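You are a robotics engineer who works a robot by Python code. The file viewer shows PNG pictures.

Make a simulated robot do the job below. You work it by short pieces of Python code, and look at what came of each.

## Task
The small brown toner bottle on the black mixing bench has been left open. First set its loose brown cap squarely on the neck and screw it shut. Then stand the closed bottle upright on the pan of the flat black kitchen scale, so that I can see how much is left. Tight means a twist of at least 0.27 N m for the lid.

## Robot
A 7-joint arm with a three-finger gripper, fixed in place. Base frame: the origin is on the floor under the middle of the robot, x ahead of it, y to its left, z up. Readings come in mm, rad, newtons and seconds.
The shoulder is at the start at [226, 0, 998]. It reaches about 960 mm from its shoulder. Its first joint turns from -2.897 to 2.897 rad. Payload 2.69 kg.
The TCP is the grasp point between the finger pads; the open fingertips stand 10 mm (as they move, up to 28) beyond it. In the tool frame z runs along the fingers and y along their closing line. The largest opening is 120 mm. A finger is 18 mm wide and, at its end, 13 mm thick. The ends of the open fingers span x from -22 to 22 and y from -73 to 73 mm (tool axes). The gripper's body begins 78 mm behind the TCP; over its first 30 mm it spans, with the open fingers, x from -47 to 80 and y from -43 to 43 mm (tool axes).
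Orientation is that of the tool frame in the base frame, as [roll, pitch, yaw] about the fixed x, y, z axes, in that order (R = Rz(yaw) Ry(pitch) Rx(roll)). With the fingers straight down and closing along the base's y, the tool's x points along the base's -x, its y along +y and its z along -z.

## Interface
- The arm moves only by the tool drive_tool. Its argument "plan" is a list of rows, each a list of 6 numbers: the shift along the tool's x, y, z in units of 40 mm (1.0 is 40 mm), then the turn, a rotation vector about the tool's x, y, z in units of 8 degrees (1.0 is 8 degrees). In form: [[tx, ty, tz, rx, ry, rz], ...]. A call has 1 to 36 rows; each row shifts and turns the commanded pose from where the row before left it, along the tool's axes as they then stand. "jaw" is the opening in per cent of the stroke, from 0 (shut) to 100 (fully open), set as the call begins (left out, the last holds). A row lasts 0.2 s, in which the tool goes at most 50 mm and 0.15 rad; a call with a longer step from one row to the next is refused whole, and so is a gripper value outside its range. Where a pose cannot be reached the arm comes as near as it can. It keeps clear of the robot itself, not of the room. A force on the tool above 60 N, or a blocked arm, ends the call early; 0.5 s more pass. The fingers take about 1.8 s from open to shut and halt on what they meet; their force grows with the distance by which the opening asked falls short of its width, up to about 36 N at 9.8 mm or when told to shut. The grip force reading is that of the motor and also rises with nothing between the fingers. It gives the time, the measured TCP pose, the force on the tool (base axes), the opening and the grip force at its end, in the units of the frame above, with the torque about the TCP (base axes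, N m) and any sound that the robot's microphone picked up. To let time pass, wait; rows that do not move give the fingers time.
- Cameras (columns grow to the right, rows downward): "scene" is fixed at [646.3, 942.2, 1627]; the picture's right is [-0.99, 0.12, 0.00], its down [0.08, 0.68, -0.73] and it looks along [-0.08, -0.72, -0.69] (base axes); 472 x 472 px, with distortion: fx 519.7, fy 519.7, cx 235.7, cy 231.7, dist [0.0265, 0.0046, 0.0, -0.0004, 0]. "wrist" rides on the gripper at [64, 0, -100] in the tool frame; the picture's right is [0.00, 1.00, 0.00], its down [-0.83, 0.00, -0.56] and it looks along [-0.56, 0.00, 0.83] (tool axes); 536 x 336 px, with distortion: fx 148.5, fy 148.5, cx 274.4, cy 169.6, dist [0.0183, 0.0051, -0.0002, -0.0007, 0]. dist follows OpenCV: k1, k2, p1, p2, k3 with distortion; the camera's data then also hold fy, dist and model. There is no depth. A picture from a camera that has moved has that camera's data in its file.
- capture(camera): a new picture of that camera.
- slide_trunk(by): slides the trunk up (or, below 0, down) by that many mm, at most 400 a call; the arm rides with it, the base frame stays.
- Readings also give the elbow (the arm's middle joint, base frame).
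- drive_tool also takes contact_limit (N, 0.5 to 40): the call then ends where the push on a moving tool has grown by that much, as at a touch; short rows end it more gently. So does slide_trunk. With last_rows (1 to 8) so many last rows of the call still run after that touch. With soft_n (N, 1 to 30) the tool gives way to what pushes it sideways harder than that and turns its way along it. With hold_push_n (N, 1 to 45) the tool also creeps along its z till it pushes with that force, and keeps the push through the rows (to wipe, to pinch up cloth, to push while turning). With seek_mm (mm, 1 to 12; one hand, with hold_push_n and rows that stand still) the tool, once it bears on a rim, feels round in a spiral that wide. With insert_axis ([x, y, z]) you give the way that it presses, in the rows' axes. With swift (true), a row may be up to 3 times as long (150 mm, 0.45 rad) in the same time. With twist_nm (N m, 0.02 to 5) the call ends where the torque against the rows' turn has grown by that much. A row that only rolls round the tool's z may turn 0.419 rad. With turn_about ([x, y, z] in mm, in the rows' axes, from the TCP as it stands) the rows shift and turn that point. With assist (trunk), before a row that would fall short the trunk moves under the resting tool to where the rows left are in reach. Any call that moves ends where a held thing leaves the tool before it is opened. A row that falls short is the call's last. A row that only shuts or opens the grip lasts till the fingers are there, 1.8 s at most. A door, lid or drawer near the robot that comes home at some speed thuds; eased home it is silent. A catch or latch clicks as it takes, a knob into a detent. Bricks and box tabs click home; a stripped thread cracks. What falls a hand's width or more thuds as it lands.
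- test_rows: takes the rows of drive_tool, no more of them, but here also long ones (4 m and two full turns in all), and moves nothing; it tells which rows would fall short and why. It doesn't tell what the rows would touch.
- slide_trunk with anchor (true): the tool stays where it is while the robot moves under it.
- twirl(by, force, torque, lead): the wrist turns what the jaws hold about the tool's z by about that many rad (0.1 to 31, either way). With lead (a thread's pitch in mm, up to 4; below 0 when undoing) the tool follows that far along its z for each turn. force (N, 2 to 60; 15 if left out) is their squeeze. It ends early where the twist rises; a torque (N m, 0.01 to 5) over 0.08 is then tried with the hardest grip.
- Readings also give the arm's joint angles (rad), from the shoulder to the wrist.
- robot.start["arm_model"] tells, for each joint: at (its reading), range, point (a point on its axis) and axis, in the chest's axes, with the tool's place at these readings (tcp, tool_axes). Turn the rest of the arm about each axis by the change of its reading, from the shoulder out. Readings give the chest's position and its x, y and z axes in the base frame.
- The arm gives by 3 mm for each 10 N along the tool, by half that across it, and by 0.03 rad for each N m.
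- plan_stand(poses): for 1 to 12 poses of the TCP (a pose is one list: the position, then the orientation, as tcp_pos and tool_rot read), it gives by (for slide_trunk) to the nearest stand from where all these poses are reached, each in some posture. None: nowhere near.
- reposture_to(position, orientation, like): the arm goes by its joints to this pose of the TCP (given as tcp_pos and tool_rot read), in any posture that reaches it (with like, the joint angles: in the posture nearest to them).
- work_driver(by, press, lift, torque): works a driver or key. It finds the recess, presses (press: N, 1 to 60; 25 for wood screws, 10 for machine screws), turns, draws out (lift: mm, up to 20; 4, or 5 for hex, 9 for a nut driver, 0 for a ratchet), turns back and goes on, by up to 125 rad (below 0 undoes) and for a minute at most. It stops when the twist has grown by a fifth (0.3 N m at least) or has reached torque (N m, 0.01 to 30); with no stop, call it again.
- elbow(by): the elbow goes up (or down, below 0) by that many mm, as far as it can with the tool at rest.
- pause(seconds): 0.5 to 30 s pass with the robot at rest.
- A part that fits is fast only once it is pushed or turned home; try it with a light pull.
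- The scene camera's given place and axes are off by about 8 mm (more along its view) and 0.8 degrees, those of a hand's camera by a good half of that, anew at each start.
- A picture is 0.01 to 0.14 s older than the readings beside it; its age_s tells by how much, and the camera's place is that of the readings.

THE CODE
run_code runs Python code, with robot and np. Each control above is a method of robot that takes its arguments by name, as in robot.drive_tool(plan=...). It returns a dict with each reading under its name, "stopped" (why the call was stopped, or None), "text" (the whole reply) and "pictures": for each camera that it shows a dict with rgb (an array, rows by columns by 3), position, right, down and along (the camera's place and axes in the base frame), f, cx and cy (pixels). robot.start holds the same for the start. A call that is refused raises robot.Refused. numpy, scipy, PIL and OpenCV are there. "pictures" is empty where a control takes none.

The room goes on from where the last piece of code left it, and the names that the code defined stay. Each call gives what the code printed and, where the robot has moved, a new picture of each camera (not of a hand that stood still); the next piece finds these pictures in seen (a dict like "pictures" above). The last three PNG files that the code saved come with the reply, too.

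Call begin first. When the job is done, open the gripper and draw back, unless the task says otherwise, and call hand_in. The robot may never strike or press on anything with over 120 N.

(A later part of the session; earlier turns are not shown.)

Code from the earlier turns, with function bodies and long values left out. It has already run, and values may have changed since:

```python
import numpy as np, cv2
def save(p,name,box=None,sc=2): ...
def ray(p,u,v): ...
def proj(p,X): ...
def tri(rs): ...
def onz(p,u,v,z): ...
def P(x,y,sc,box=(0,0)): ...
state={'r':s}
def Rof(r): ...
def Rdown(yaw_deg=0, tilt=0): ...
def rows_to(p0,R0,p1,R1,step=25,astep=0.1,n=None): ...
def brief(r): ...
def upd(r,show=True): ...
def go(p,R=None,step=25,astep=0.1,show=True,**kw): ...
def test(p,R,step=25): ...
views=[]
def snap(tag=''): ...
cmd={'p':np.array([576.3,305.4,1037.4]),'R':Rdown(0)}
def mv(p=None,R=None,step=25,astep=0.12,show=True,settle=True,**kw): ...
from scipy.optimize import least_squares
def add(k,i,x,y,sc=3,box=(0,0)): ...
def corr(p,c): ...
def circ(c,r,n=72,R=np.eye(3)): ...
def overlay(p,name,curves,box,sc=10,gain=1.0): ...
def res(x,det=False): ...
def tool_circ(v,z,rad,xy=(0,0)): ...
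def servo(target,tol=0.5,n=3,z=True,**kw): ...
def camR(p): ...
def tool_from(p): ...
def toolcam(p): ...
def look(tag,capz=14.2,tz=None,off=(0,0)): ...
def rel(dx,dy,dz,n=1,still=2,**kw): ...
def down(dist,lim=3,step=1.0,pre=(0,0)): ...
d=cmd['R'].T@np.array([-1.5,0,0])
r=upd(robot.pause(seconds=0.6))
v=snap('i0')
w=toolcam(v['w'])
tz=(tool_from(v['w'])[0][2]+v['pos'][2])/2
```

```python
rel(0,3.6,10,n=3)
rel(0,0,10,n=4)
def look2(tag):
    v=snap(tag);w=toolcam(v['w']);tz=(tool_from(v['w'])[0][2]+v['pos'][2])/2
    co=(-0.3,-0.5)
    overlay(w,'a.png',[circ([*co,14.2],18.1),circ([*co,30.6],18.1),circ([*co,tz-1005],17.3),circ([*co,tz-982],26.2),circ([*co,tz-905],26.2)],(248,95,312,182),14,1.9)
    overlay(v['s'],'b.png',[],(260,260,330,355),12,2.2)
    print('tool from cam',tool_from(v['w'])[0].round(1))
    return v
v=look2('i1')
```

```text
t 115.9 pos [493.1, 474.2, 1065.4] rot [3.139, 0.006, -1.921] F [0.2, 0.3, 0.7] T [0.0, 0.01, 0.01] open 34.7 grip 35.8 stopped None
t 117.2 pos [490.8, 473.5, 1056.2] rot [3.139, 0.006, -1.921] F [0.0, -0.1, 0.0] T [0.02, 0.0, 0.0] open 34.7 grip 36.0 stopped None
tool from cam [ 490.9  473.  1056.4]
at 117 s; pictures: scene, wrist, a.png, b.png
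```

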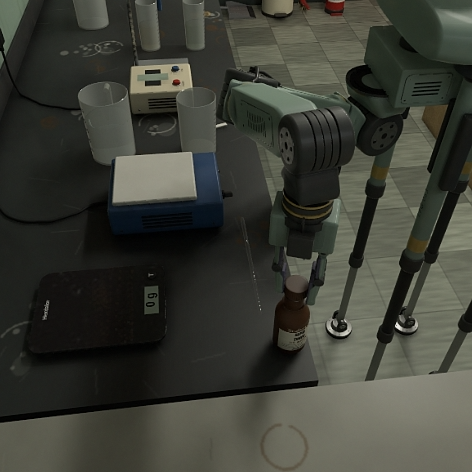

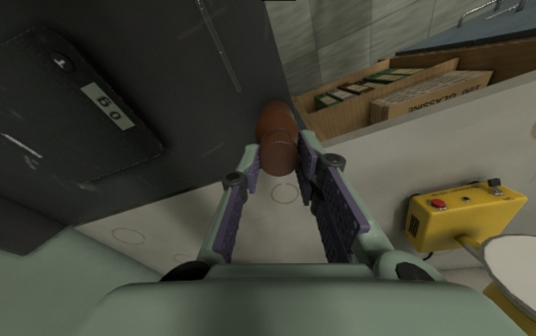

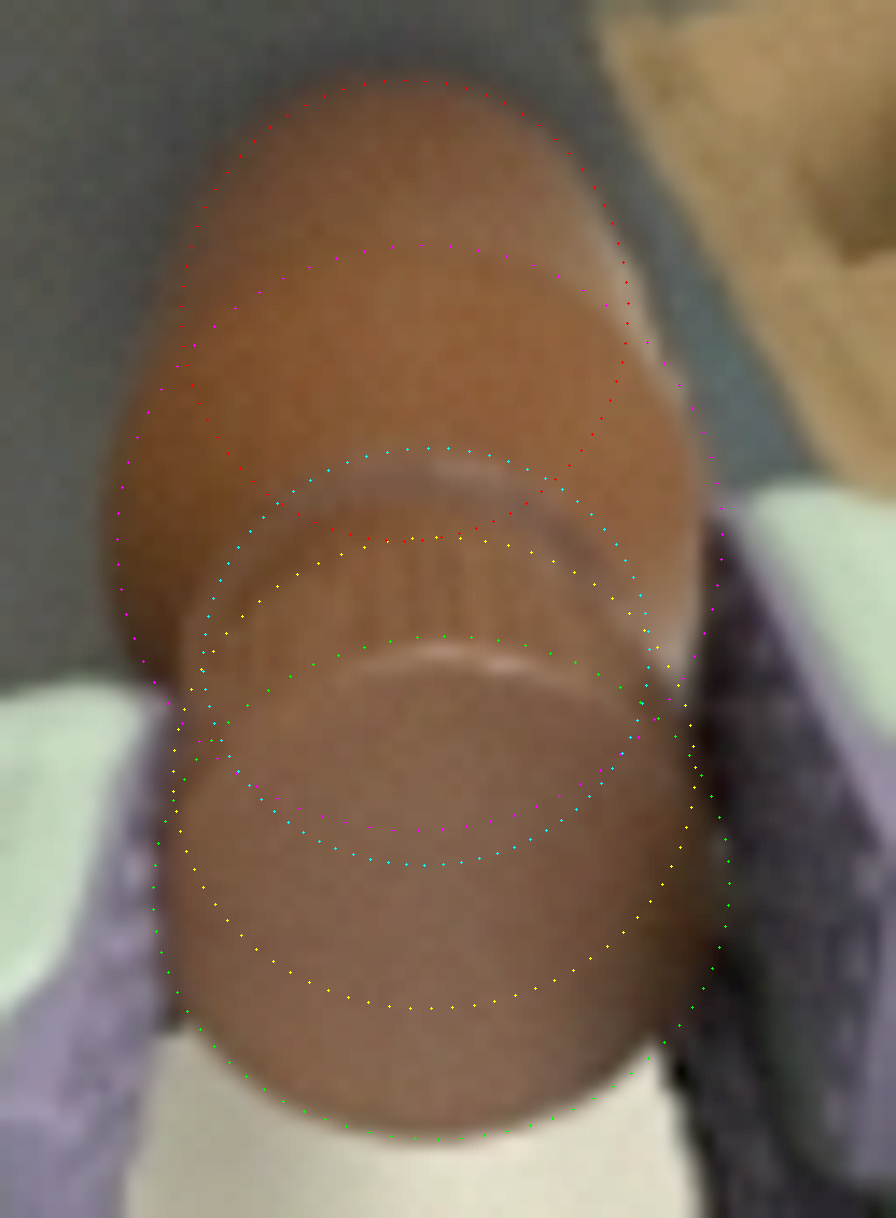

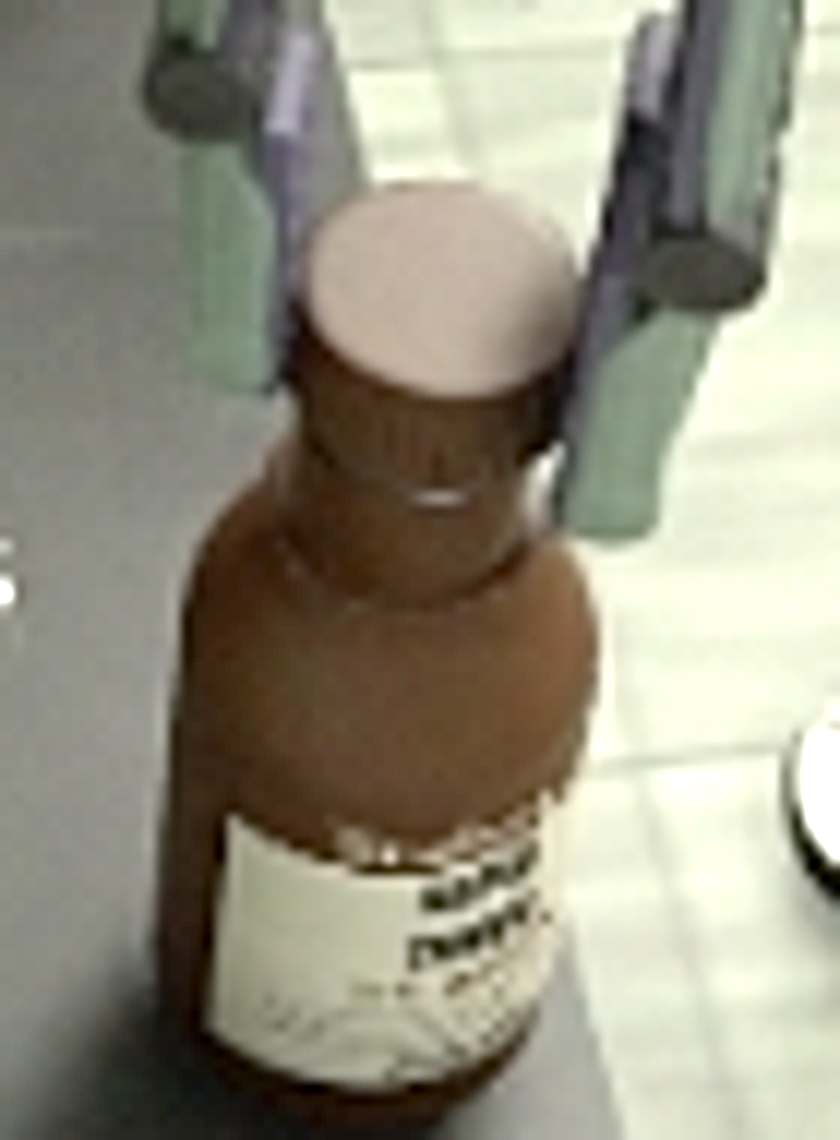

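```python
def ft(n=6):
    Fs=[];Ts=[]
    for i in range(n):
        r=robot.pause(seconds=0.5);Fs.append(r['mean force']);Ts.append(r['ft_torque'])
    state['r']=r
    return np.mean(Fs,0),np.mean(Ts,0)
def contact_pt(F,T,rz=-0.0306):
    ry=(T[0]+rz*F[1])/F[2]; rx=(rz*F[0]-T[1])/F[2]
    return np.array([rx,ry,0])*1000
rel(0,-1.4,0.5)
F0,T0=ft();print('bias',F0.round(2),T0.round(3))
down(18,4,1.0)
rel(0,0,2.5,n=3)
F,T=ft();cp=contact_pt(F-F0,T-T0);print(F.round(2),T.round(3),'contact base',cp.round(1),'tool',(cmd['R'].T@cp).round(1))
v=look2('i2')
```

```text
t 117.9 pos [492.7, 472.6, 1057.1] rot [3.139, 0.006, -1.921] F [0.3, -0.5, -0.7] T [0.01, 0.0, -0.02] open 34.7 grip 35.4 stopped None
bias [-0.02  0.11  0.02] [-0.007  0.007 -0.005]
t 122.7 pos [493.1, 472.8, 1053.7] rot [3.139, 0.006, -1.921] F [0.6, -0.5, 1.6] T [-0.02, 0.02, 0.02] open 34.7 grip 36.3 stopped stopped in row 6: the force on the tool changed by as much as was asked; the commanded pose now lies on the row's line, as far along as the tool got
t 123.3 pos [493.2, 472.8, 1052.1] rot [3.139, 0.006, -1.921] F [-0.2, 0.0, 0.1] T [0.03, 0.01, 0.0] open 34.7 grip 35.2 stopped None
mean [-0.34, -0.16, 0.3]
t 124.5 pos [493.1, 473.3, 1051.9] rot [3.137, 0.007, -1.921] F [-0.2, -0.4, 5.6] T [0.07, 0.09, 0.01] open 34.7 grip 35.8 stopped None
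[ 0.12 -0.58  6.2 ] [0.023 0.108 0.023] contact base [-17.1   8.3   0. ] tool [-1.9 18.9  0. ]
tool from cam [ 494.2  472.6 1053.9]
at 128 s; pictures: scene, wrist, a.png, b.png
```

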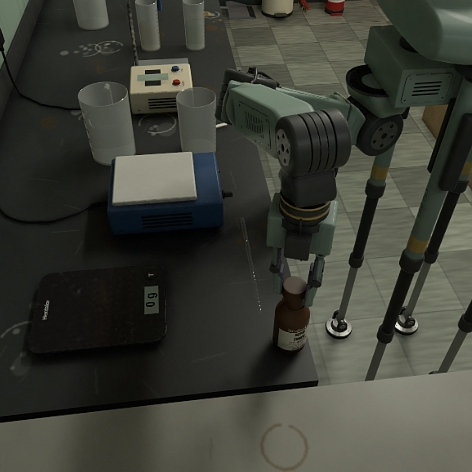

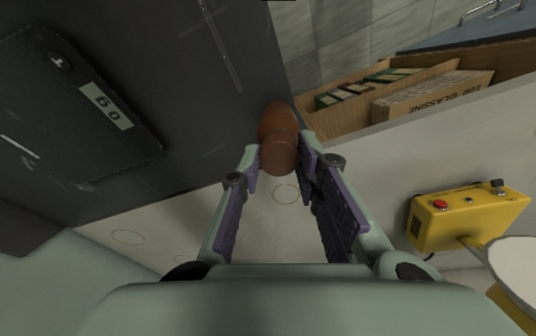

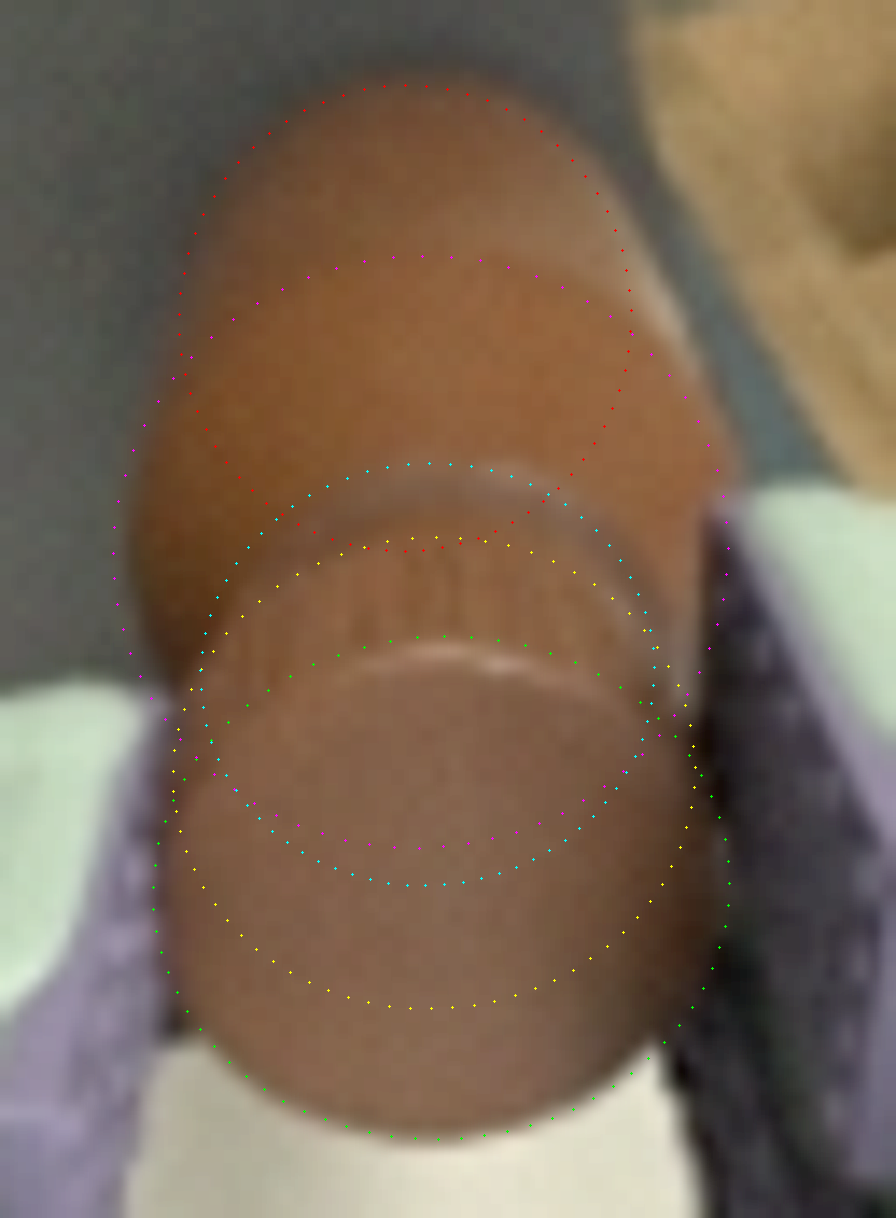

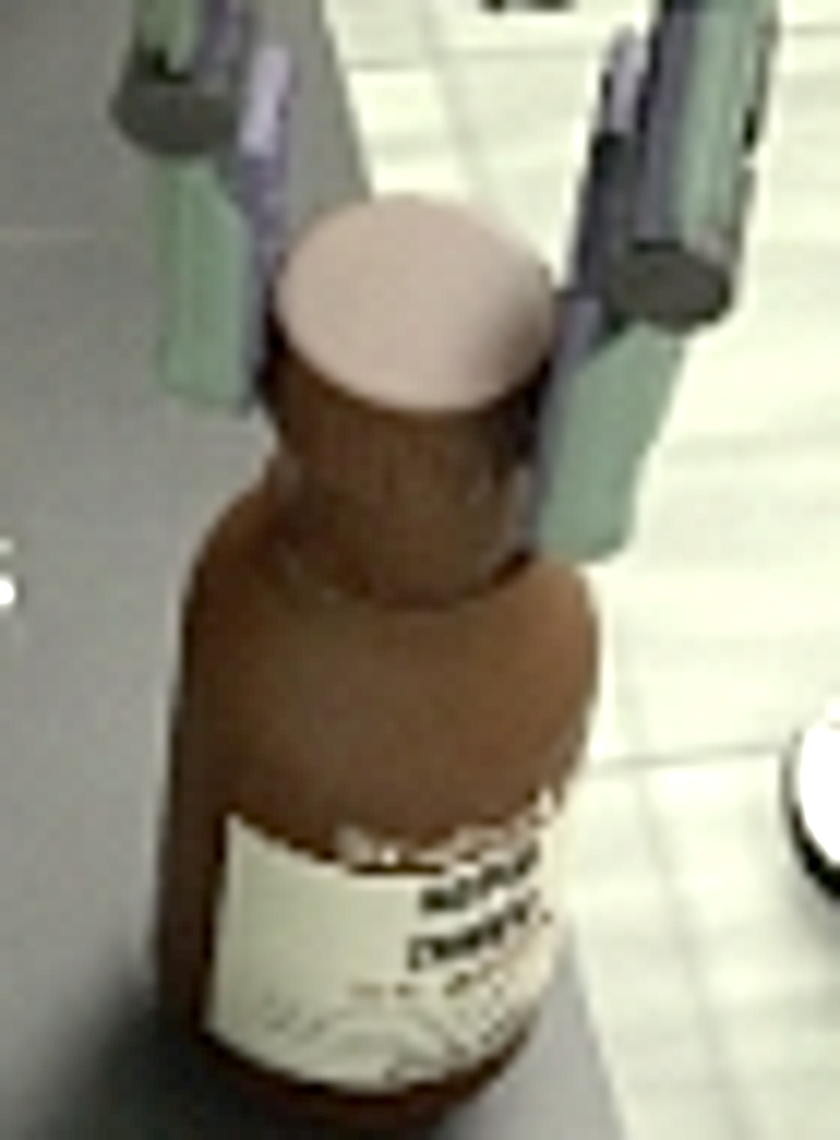

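```python
ref=views[-1]
def chroma(rgb):
    f=rgb.astype(np.float32);g=(f[...,0]-f[...,2])/(f.sum(2)+20);return g
def shift_vs(v,ref,box=(250,96,308,128)):
    a=chroma(ref['w']['rgb']);b=chroma(v['w']['rgb'])
    x0,y0,x1,y1=box;T=a[y0:y1,x0:x1]
    yy,xx=np.mgrid[y0:y1,x0:x1].astype(np.float32)
    la=ref['w']['rgb'].astype(np.float32)[y0:y1,x0:x1]
    mask=cv2.dilate((T>0.2).astype(np.uint8),np.ones((5,5),np.uint8))>0
    from scipy.ndimage import map_coordinates
    def f(p): return (p[2]*map_coordinates(b,[yy+p[1],xx+p[0]],order=3)+p[3]-T)[mask]
    so=least_squares(f,[0,0,1,0],diff_step=None,x_scale=[1,1,.1,.1],jac='3-point') if False else None
    best=min(((np.var((map_coordinates(b,[yy+dy,xx+dx],order=1)-T)[mask]),dx,dy) for dx in np.arange(-4,4.01,.1) for dy in np.arange(-2.5,2.51,.25)))
    return np.round(best[1:],2)
for u in views:
    if u['tag'] in('h4','h6','h7','i1','i2'):print(u['tag'],shift_vs(u,ref))
def hop(dx,dy):
    rel(0,0,-4,n=2,still=1)
    rel(dx,dy,0,still=1)
    r=down(12,4,1.0)
    z=state['r']['tcp_pos'][2]
    if z<1049.5:
        print('SUNK',z);return True
    rel(0,0,2.2,n=2,still=1)
    F,T=ft(4);cp=contact_pt(F-F0,T-T0);v=snap('hop')
    print('F',F.round(1),'contact tool',(cmd['R'].T@cp).round(1),'shift',shift_vs(v,ref),'z',state['r']['tcp_pos'][2])
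    return False
hop(0,1.0)
v=look2('i3')
```

```text
h4 [-1.5   0.25]
h6 [-0.2  0.5]
h7 [0.6 0.5]
i1 [-1.9  0. ]
i2 [0. 0.]
t 128.2 pos [495.0, 472.3, 1054.0] rot [3.14, 0.005, -1.922] F [-0.3, 0.2, 0.1] T [0.02, 0.02, -0.05] open 34.7 grip 36.4 stopped None
t 128.7 pos [494.2, 473.1, 1054.0] rot [3.14, 0.005, -1.922] F [0.7, -0.6, 1.0] T [-0.01, 0.0, 0.03] open 34.7 grip 35.6 stopped None
t 130.2 pos [491.9, 472.6, 1053.1] rot [3.14, 0.005, -1.922] F [0.4, -0.1, 0.9] T [0.0, -0.01, 0.0] open 34.7 grip 35.5 stopped stopped in row 5: the force on the tool changed by as much as was asked; the commanded pose now lies on the row's line, as far along as the tool got
t 130.8 pos [491.9, 472.6, 1053.1] rot [3.14, 0.005, -1.922] F [0.6, -1.0, 0.0] T [-0.01, 0.02, 0.0] open 34.7 grip 36.1 stopped None
mean [0.1, -0.35, 0.23]
t 131.4 pos [491.5, 472.5, 1053.0] rot [3.137, 0.011, -1.923] F [0.4, 0.0, 6.9] T [0.11, -0.02, -0.01] open 34.7 grip 35.8 stopped None
F [0.8 0.2 6.3] contact tool [-10.3  14.1   0. ] shift [-1.1   0.25] z 1053.0
tool from cam [ 492.5  471.2 1054.4]
at 133 s; pictures: scene, wrist, a.png, b.png
```

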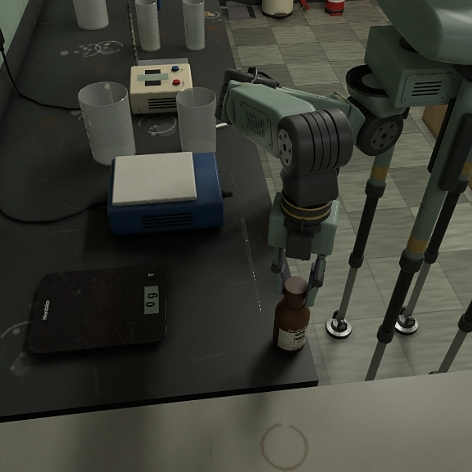

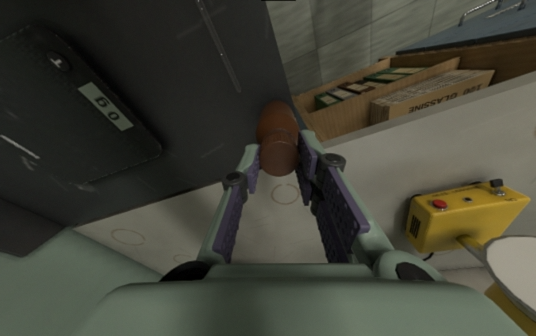

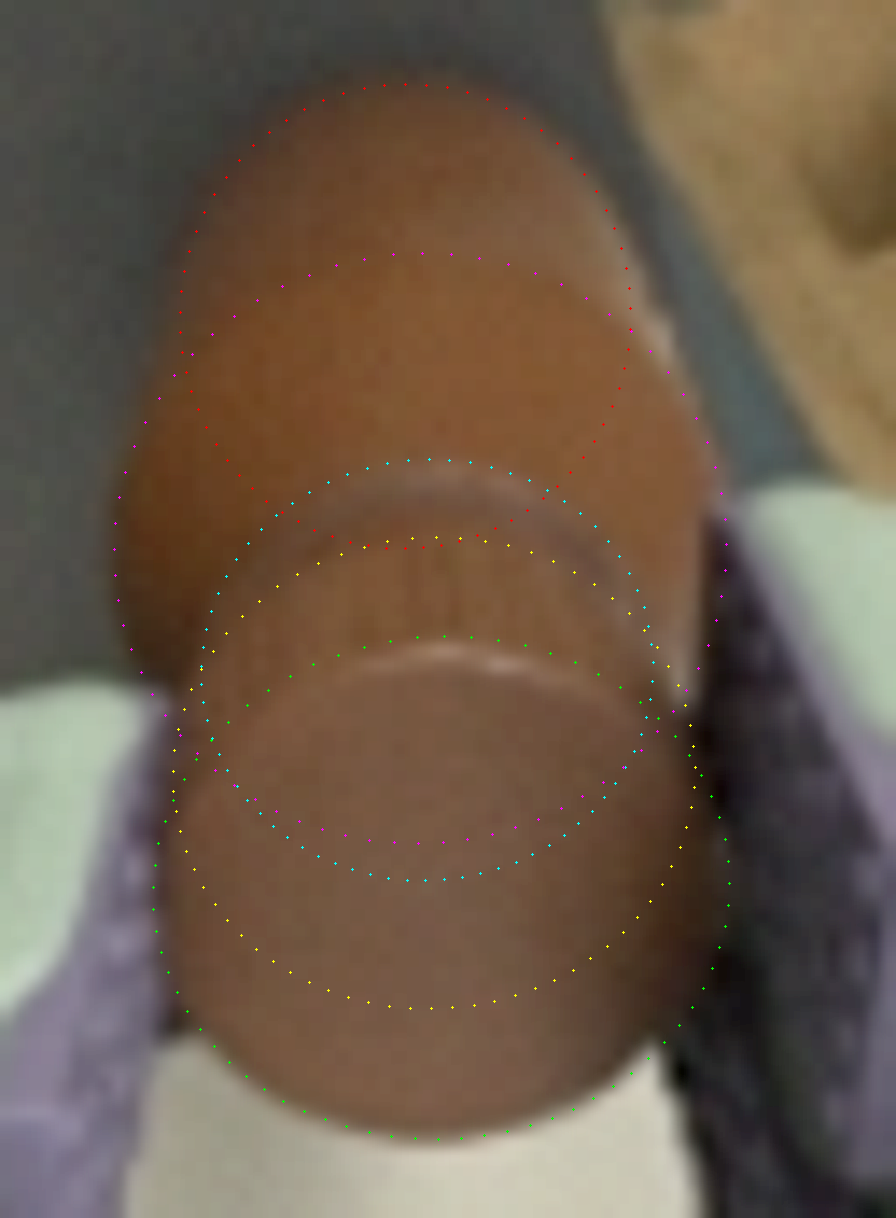

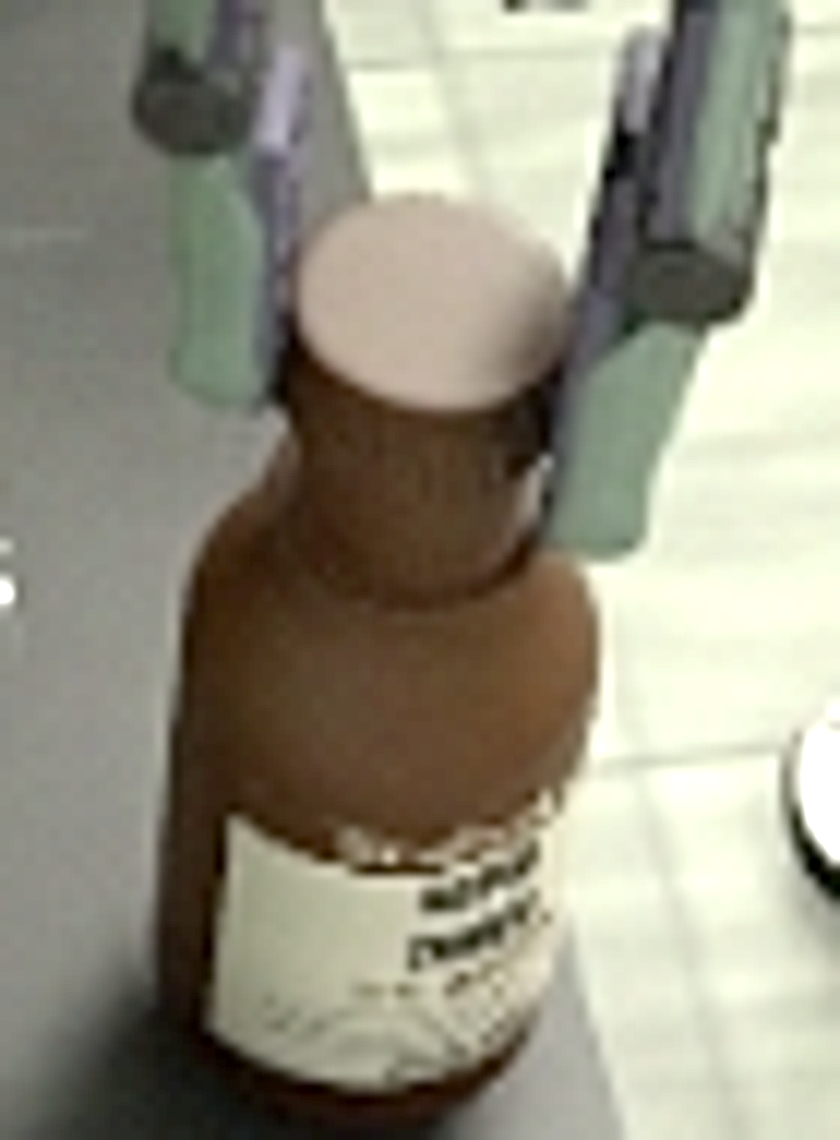

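```python
def q_rel(dx,dy,dz,n=1,still=1):
    r=robot.drive_tool(plan=[[dx/40/n,dy/40/n,dz/40/n,0,0,0]]*n+[[0]*6]*still);state['r']=r;return r
def hop(dx,dy):
    q_rel(0,0,-4,2);q_rel(dx,dy,0)
    r=robot.drive_tool(plan=[[0,0,1/40,0,0,0]]*12,contact_limit=4);state['r']=r
    z=r['tcp_pos'][2]
    if z<1049.5:
        print('SUNK');brief(r);return None
    q_rel(0,0,2.4,2)
    F,T=ft(5);cp=cmd['R'].T@contact_pt(F-F0,T-T0);v=snap('hop')
    print('step',np.round([dx,dy],1),'F',F.round(1),'contact tool',cp.round(1),'shift',shift_vs(v,ref),'pos',state['r']['tcp_pos'],state['r']['tool_rot'])
    if state['r']['tcp_pos'][2]<1049.5: print('SUNK late');return None
    return cp
cp=np.array([-14.,7,0])
for i in range(3):
    d=cp[:2]/np.linalg.norm(cp[:2])*0.9
    cp=hop(*d)
    if cp is None:break
cmd['p']=np.array(state['r']['tcp_pos'])
v=look2('i4')
```

```text
SUNK
t 137.3 pos [492.6, 473.0, 1042.7] rot [3.138, 0.005, -1.921] F [-0.2, -0.3, 0.3] T [-0.04, 0.04, 0.0] open 34.7 grip 35.9 stopped None
tool from cam [ 493.2  473.7 1043.1]
at 137 s; pictures: scene, wrist, a.png, b.png
```

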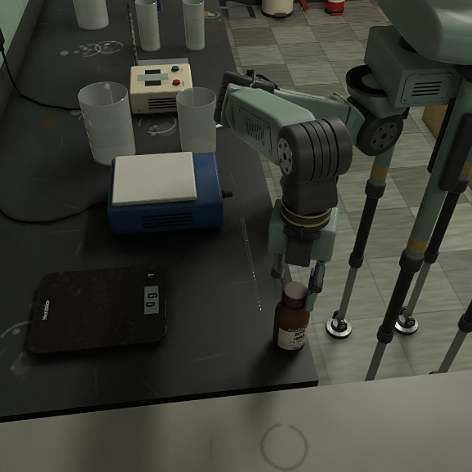

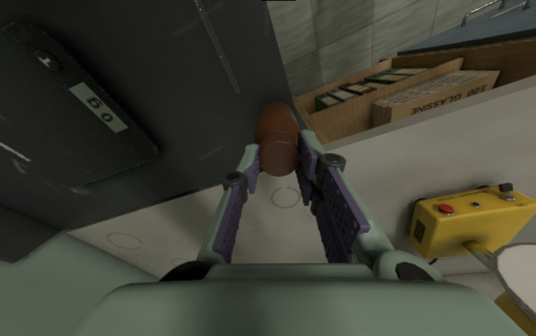

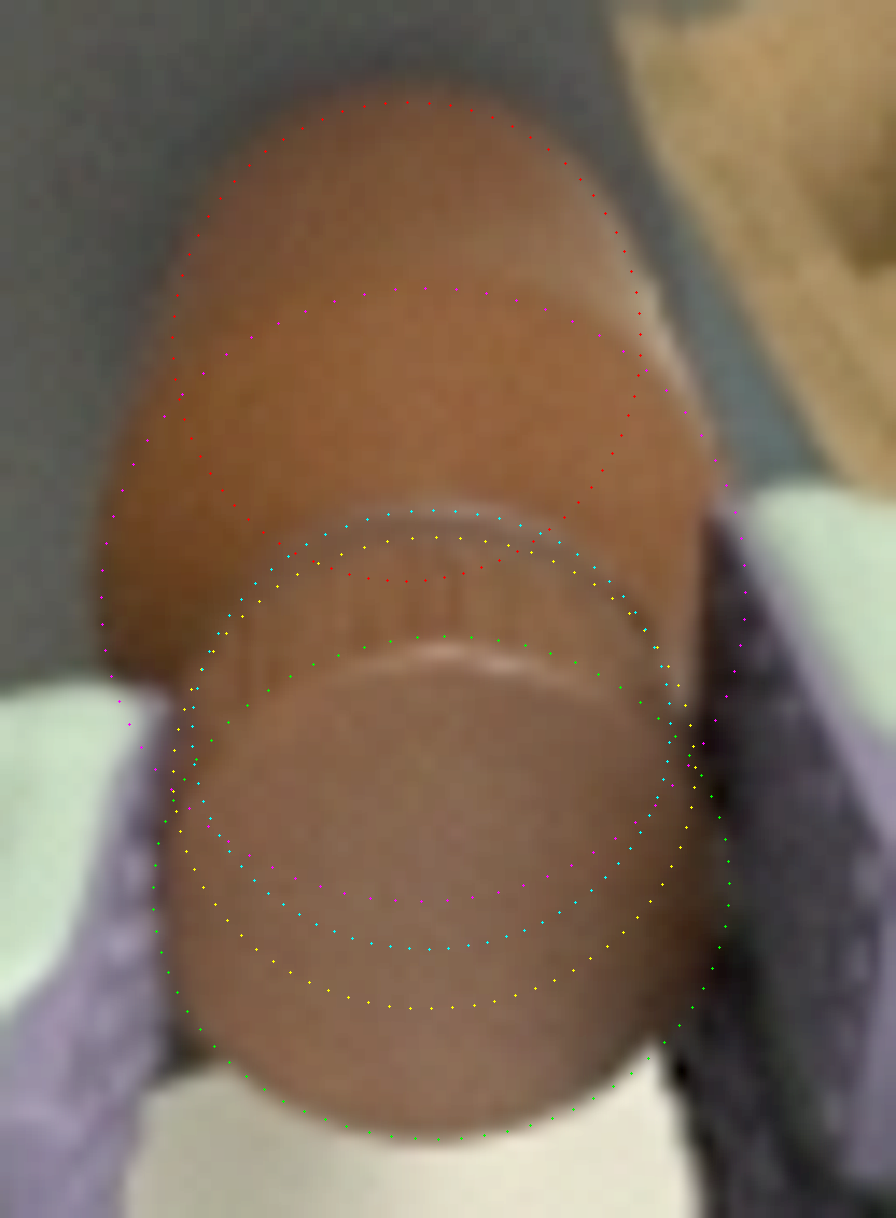

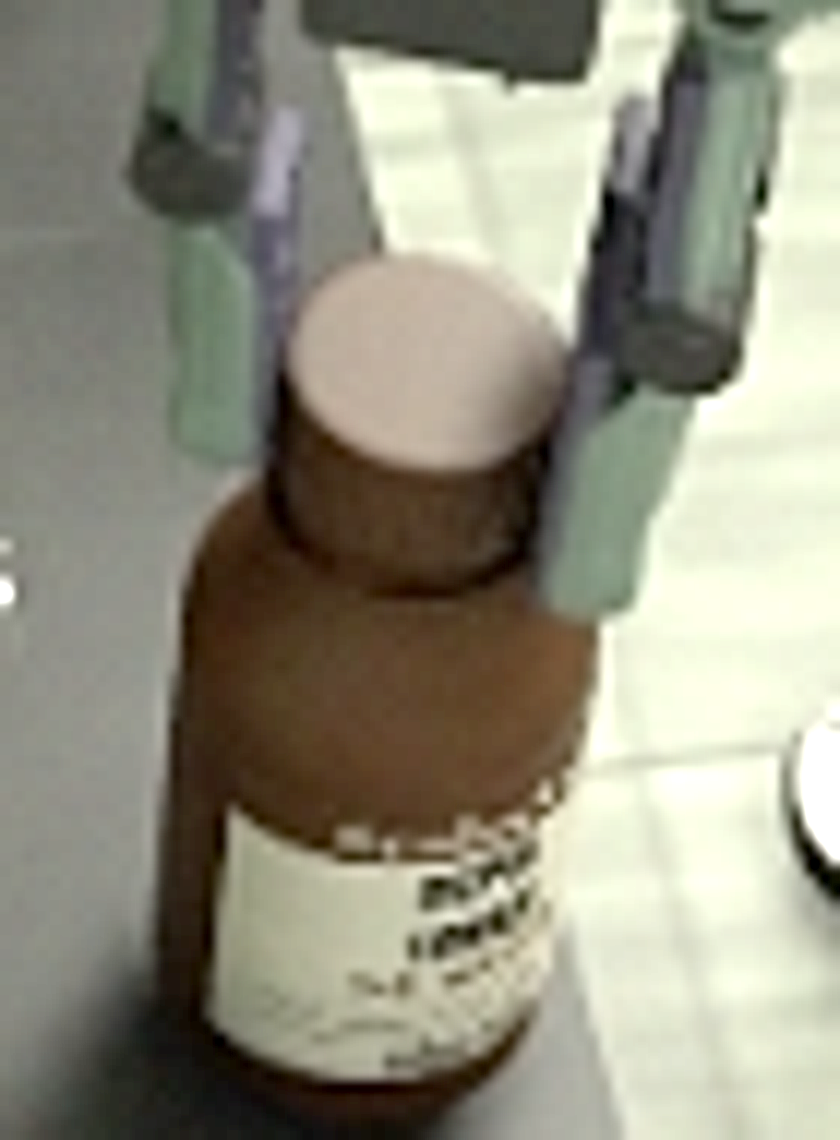

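```python
F,T=ft(4);print(F.round(2),T.round(3))
down(6,4,0.7)
F,T=ft(4);print(F.round(2),T.round(3))
v=look2('j0')
```

```text
[ 0.17  0.05 -1.77] [ 0.    -0.005  0.008]
t 140.8 pos [493.9, 473.3, 1041.4] rot [3.136, 0.003, -1.923] F [0.4, 0.6, 0.7] T [-0.07, 0.04, 0.03] open 34.7 grip 35.3 stopped stopped in row 5: the force on the tool changed by as much as was asked; the commanded pose now lies on the row's line, as far along as the tool got
t 141.4 pos [493.9, 473.3, 1041.4] rot [3.136, 0.003, -1.923] F [0.2, -0.4, -0.8] T [-0.02, 0.0, 0.01] open 34.7 grip 36.2 stopped None
mean [0.51, -0.25, 0.01]
[ 0.22 -0.39  0.14] [-0.03   0.038 -0.015]
tool from cam [ 493.1  473.6 1041.5]
at 143 s; pictures: scene, wrist, a.png, b.png
```

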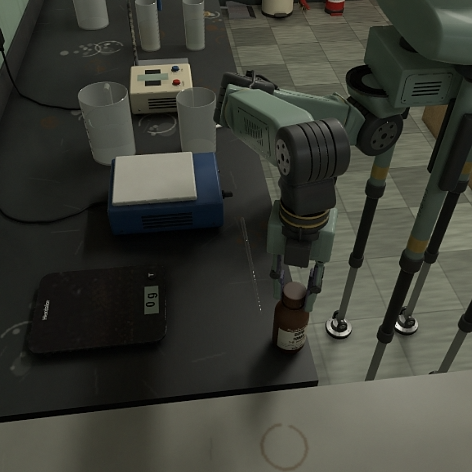

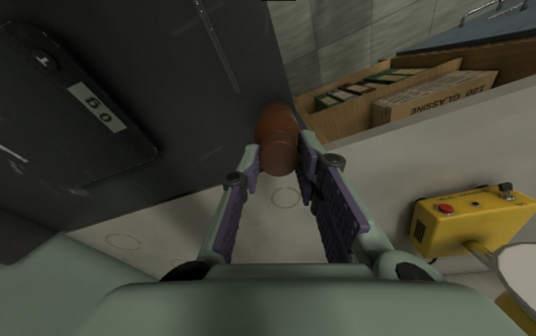

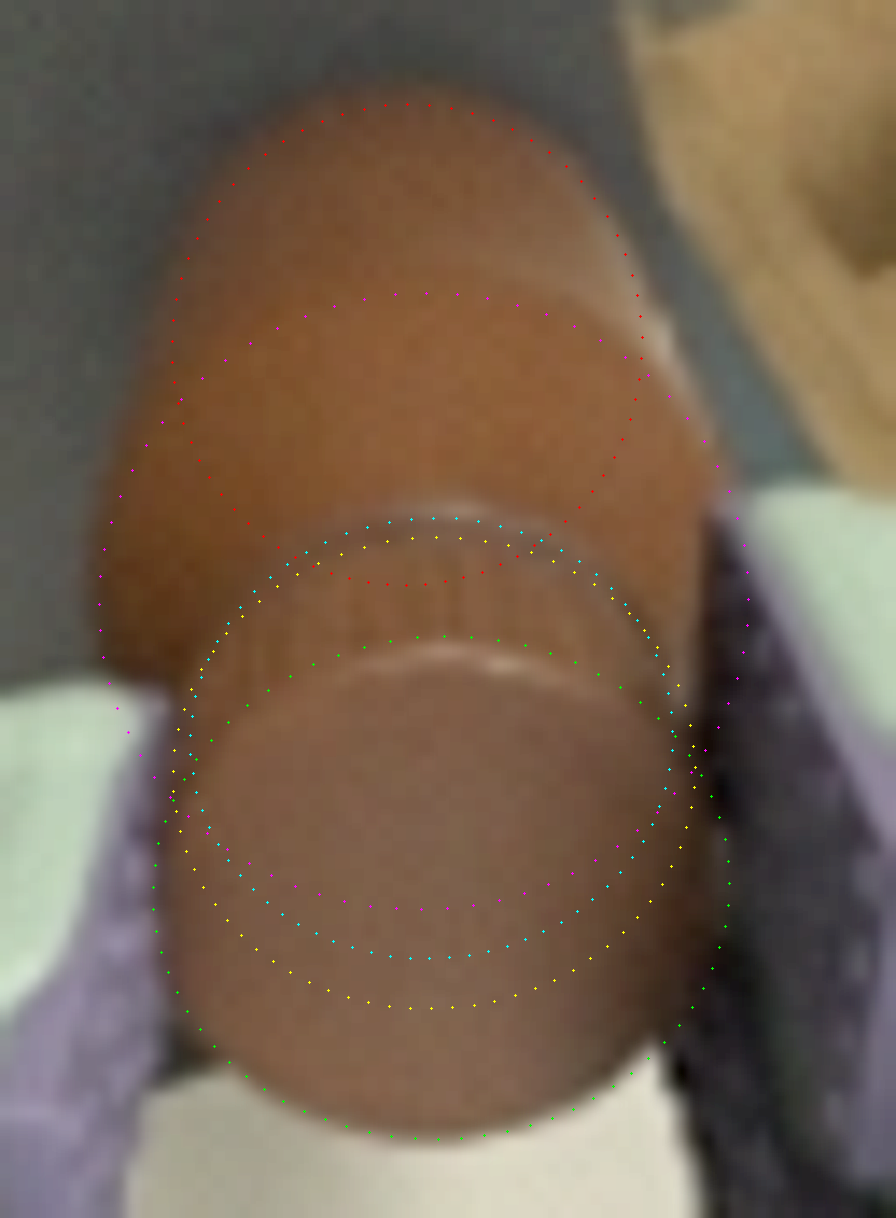

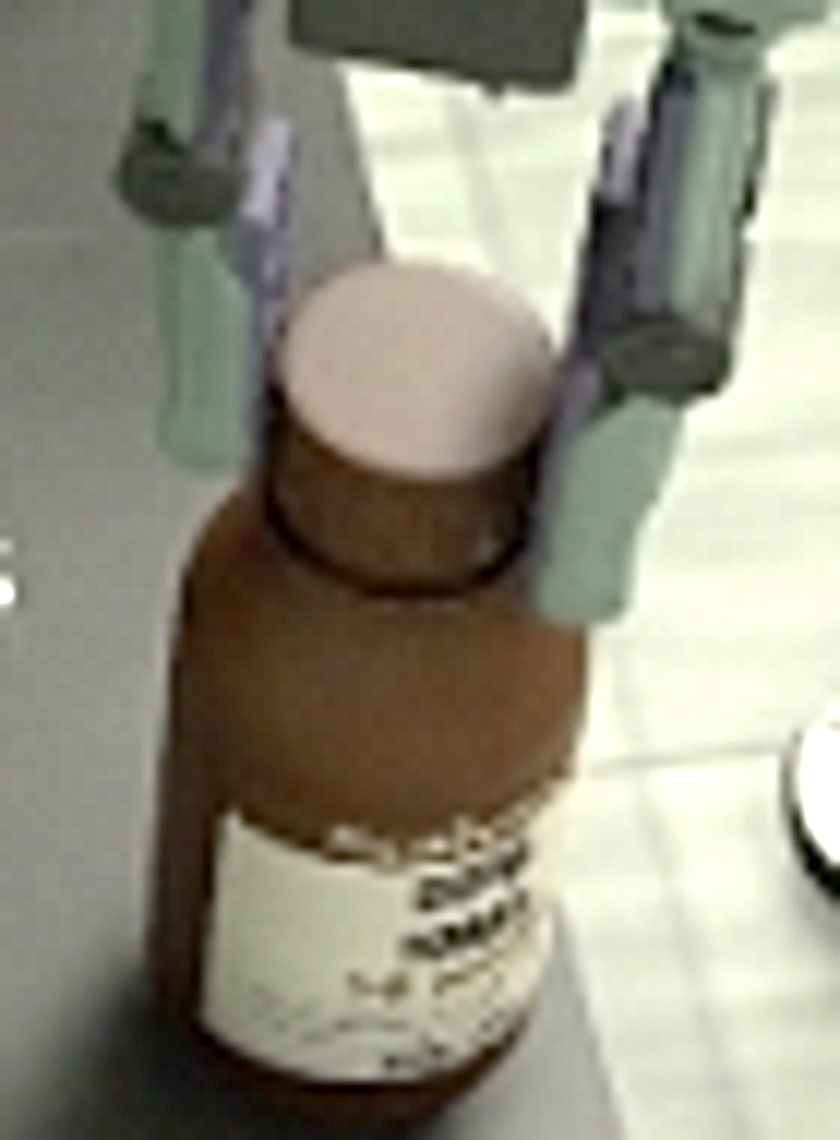

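```python
def turn(ang,push,tw,step=0.1,pre=3):
    n=int(np.ceil(abs(ang)/step))
    rows=[[0]*6]*pre+[[0,0,0,0,0,ang/n/np.radians(8)]]*n
    kw=dict(hold_push_n=push) if push else {}
    if tw: kw['twist_nm']=tw
    r=upd(robot.drive_tool(plan=rows,**kw))
    print('   q7',r['joint angles'][6],[l for l in r['text'].split('\n') if 'sound' in l or 'heard' in l or 'allow' in l])
    cmd['p']=np.array(r['tcp_pos'])
    return r
def look3(tag,names=('a.png','b.png')):
    v=snap(tag)
    overlay(v['w'],names[0],[],(225,85,335,195),8,1.8)
    overlay(v['s'],names[1],[],(250,255,340,365),9,2.0)
    return v
r=turn(1.4,12,0.15);print(r['text'])
v=look3('k0')
```

```text
t 147.2 pos [492.6, 474.3, 1040.5] rot [3.135, -0.001, 2.97] F [-0.6, -1.9, 11.8] T [-0.11, -0.1, 0.0] open 34.7 grip 35.5 stopped None
   q7 -1.25 ["joints allow a turn about the tool's z of: [4.189, -1.745]"]
time: 147.2
tcp_pos: [492.6, 474.3, 1040.5]
tool_rot: [3.135, -0.001, 2.97]
ft_force: [-0.6, -1.9, 11.8]
ft_torque: [-0.11, -0.1, 0.0]
opening: 34.7
grip_force: 35.5
joint angles: [-0.298, 2.084, -1.443, 1.33, -1.091, 1.792, -1.25]
elbow: [513.5, 124.9, 1182.6]
joints allow a turn about the tool's z of: [4.189, -1.745]
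trunk travel left (down, up): [-575.0, 38.0]
chest position: [125.8, -0.5, 999.2]
chest axes: [[1.0, 0.0, 0.0006], [0.0, 1.0, 0.0008], [-0.0006, -0.0008, 1.0]]
at 147 s; pictures: scene, wrist, a.png, b.png
```

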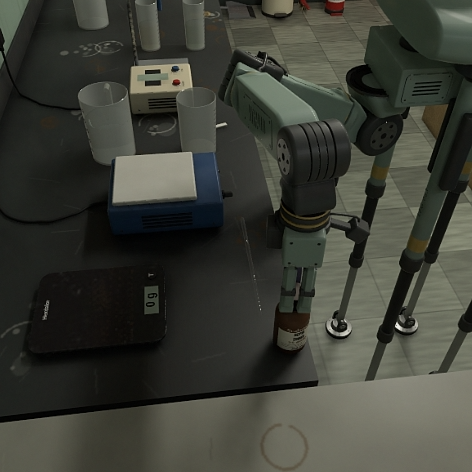

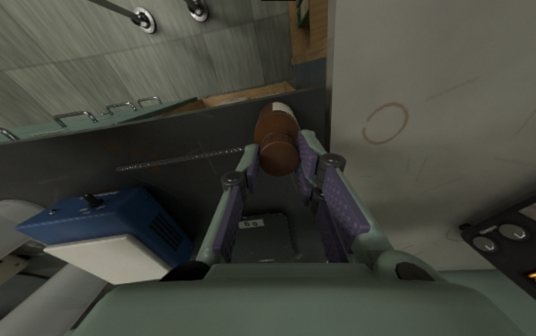

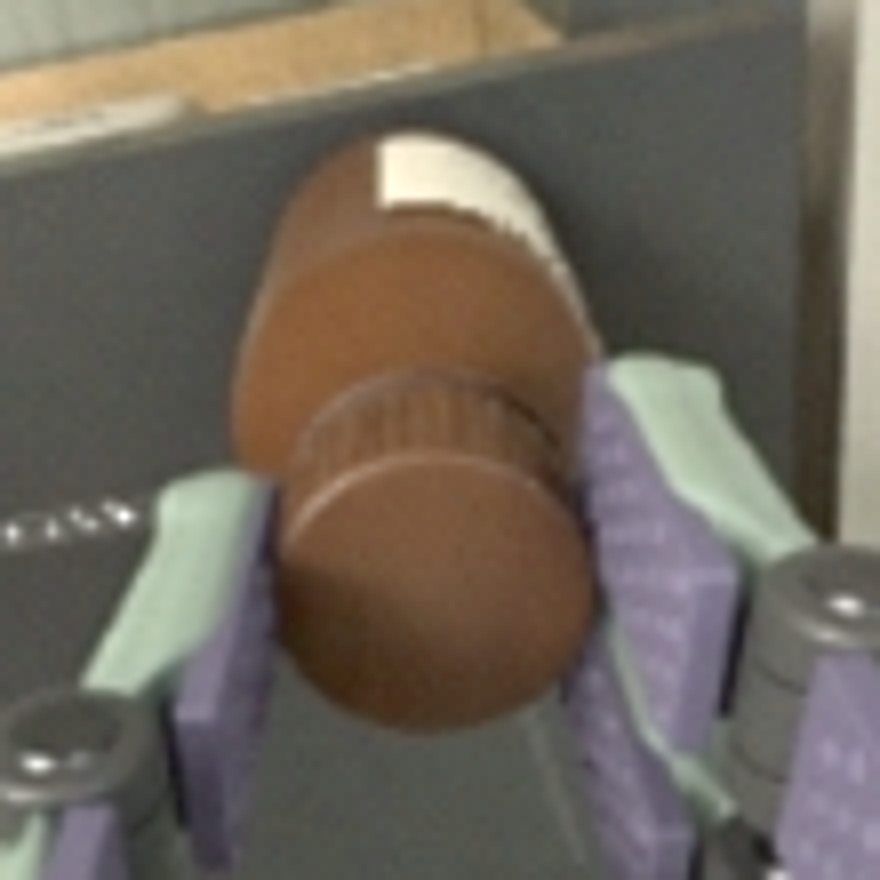

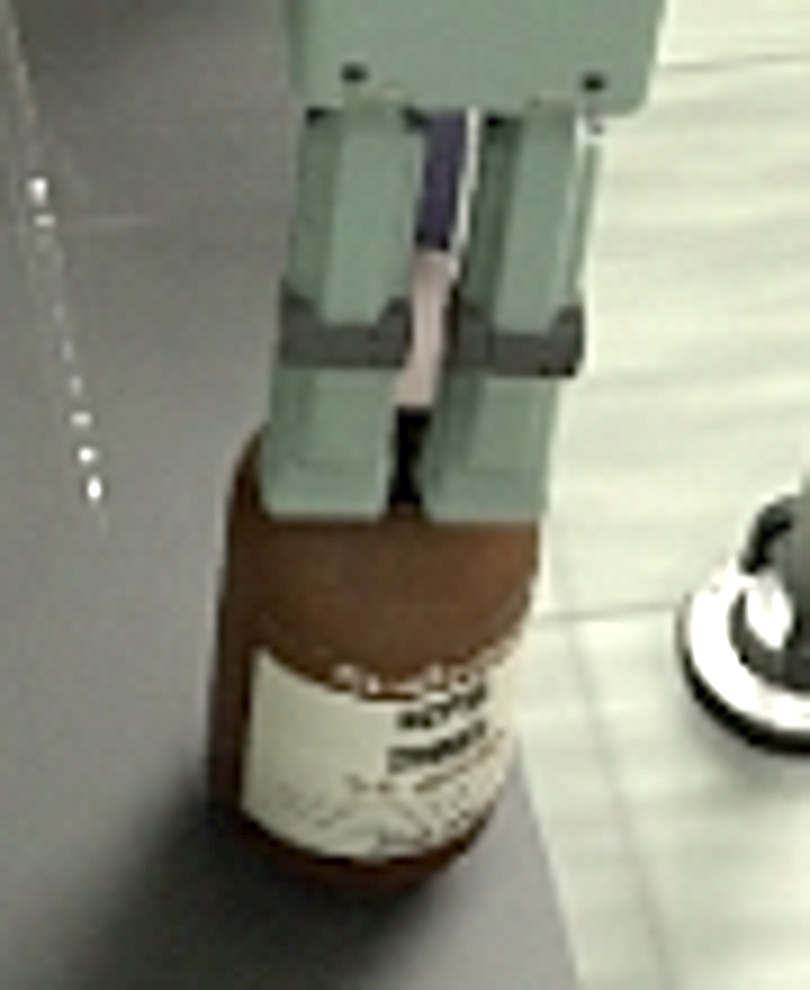

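```python
r=turn(1.6,12,0.12)
v=look3('k1',('a.png','c.png'))
if r['stopped'] is None:
    r=turn(1.4,15,0.12)
v=look3('k2')
print(r['text'])
```

```text
t 151.4 pos [493.4, 472.8, 1040.9] rot [3.141, -0.008, 1.368] F [0.7, 0.3, 10.4] T [-0.13, -0.14, 0.04] open 34.7 grip 36.1 stopped None
   q7 0.3 ["joints allow a turn about the tool's z of: [2.618, -3.316]"]
t 155.3 pos [492.0, 474.3, 1038.9] rot [-3.137, -0.002, -0.033] F [0.3, 1.2, 14.7] T [-0.16, 0.04, 0.06] open 34.7 grip 35.8 stopped None
   q7 1.7 ["joints allow a turn about the tool's z of: [1.222, -4.712]"]
time: 155.3
tcp_pos: [492.0, 474.3, 1038.9]
tool_rot: [-3.137, -0.002, -0.033]
ft_force: [0.3, 1.2, 14.7]
ft_torque: [-0.16, 0.04, 0.06]
opening: 34.7
grip_force: 35.8
joint angles: [-0.293, 2.185, -1.573, 1.333, -0.97, 1.702, 1.7]
elbow: [496.2, 121.8, 1206.1]
joints allow a turn about the tool's z of: [1.222, -4.712]
trunk travel left (down, up): [-575.0, 38.0]
chest position: [125.6, -0.4, 999.2]
chest axes: [[1.0, 0.0, 0.0008], [0.0, 1.0, 0.0007], [-0.0008, -0.0007, 1.0]]
at 155 s; pictures: scene, wrist, c.png, a.png, b.png
```

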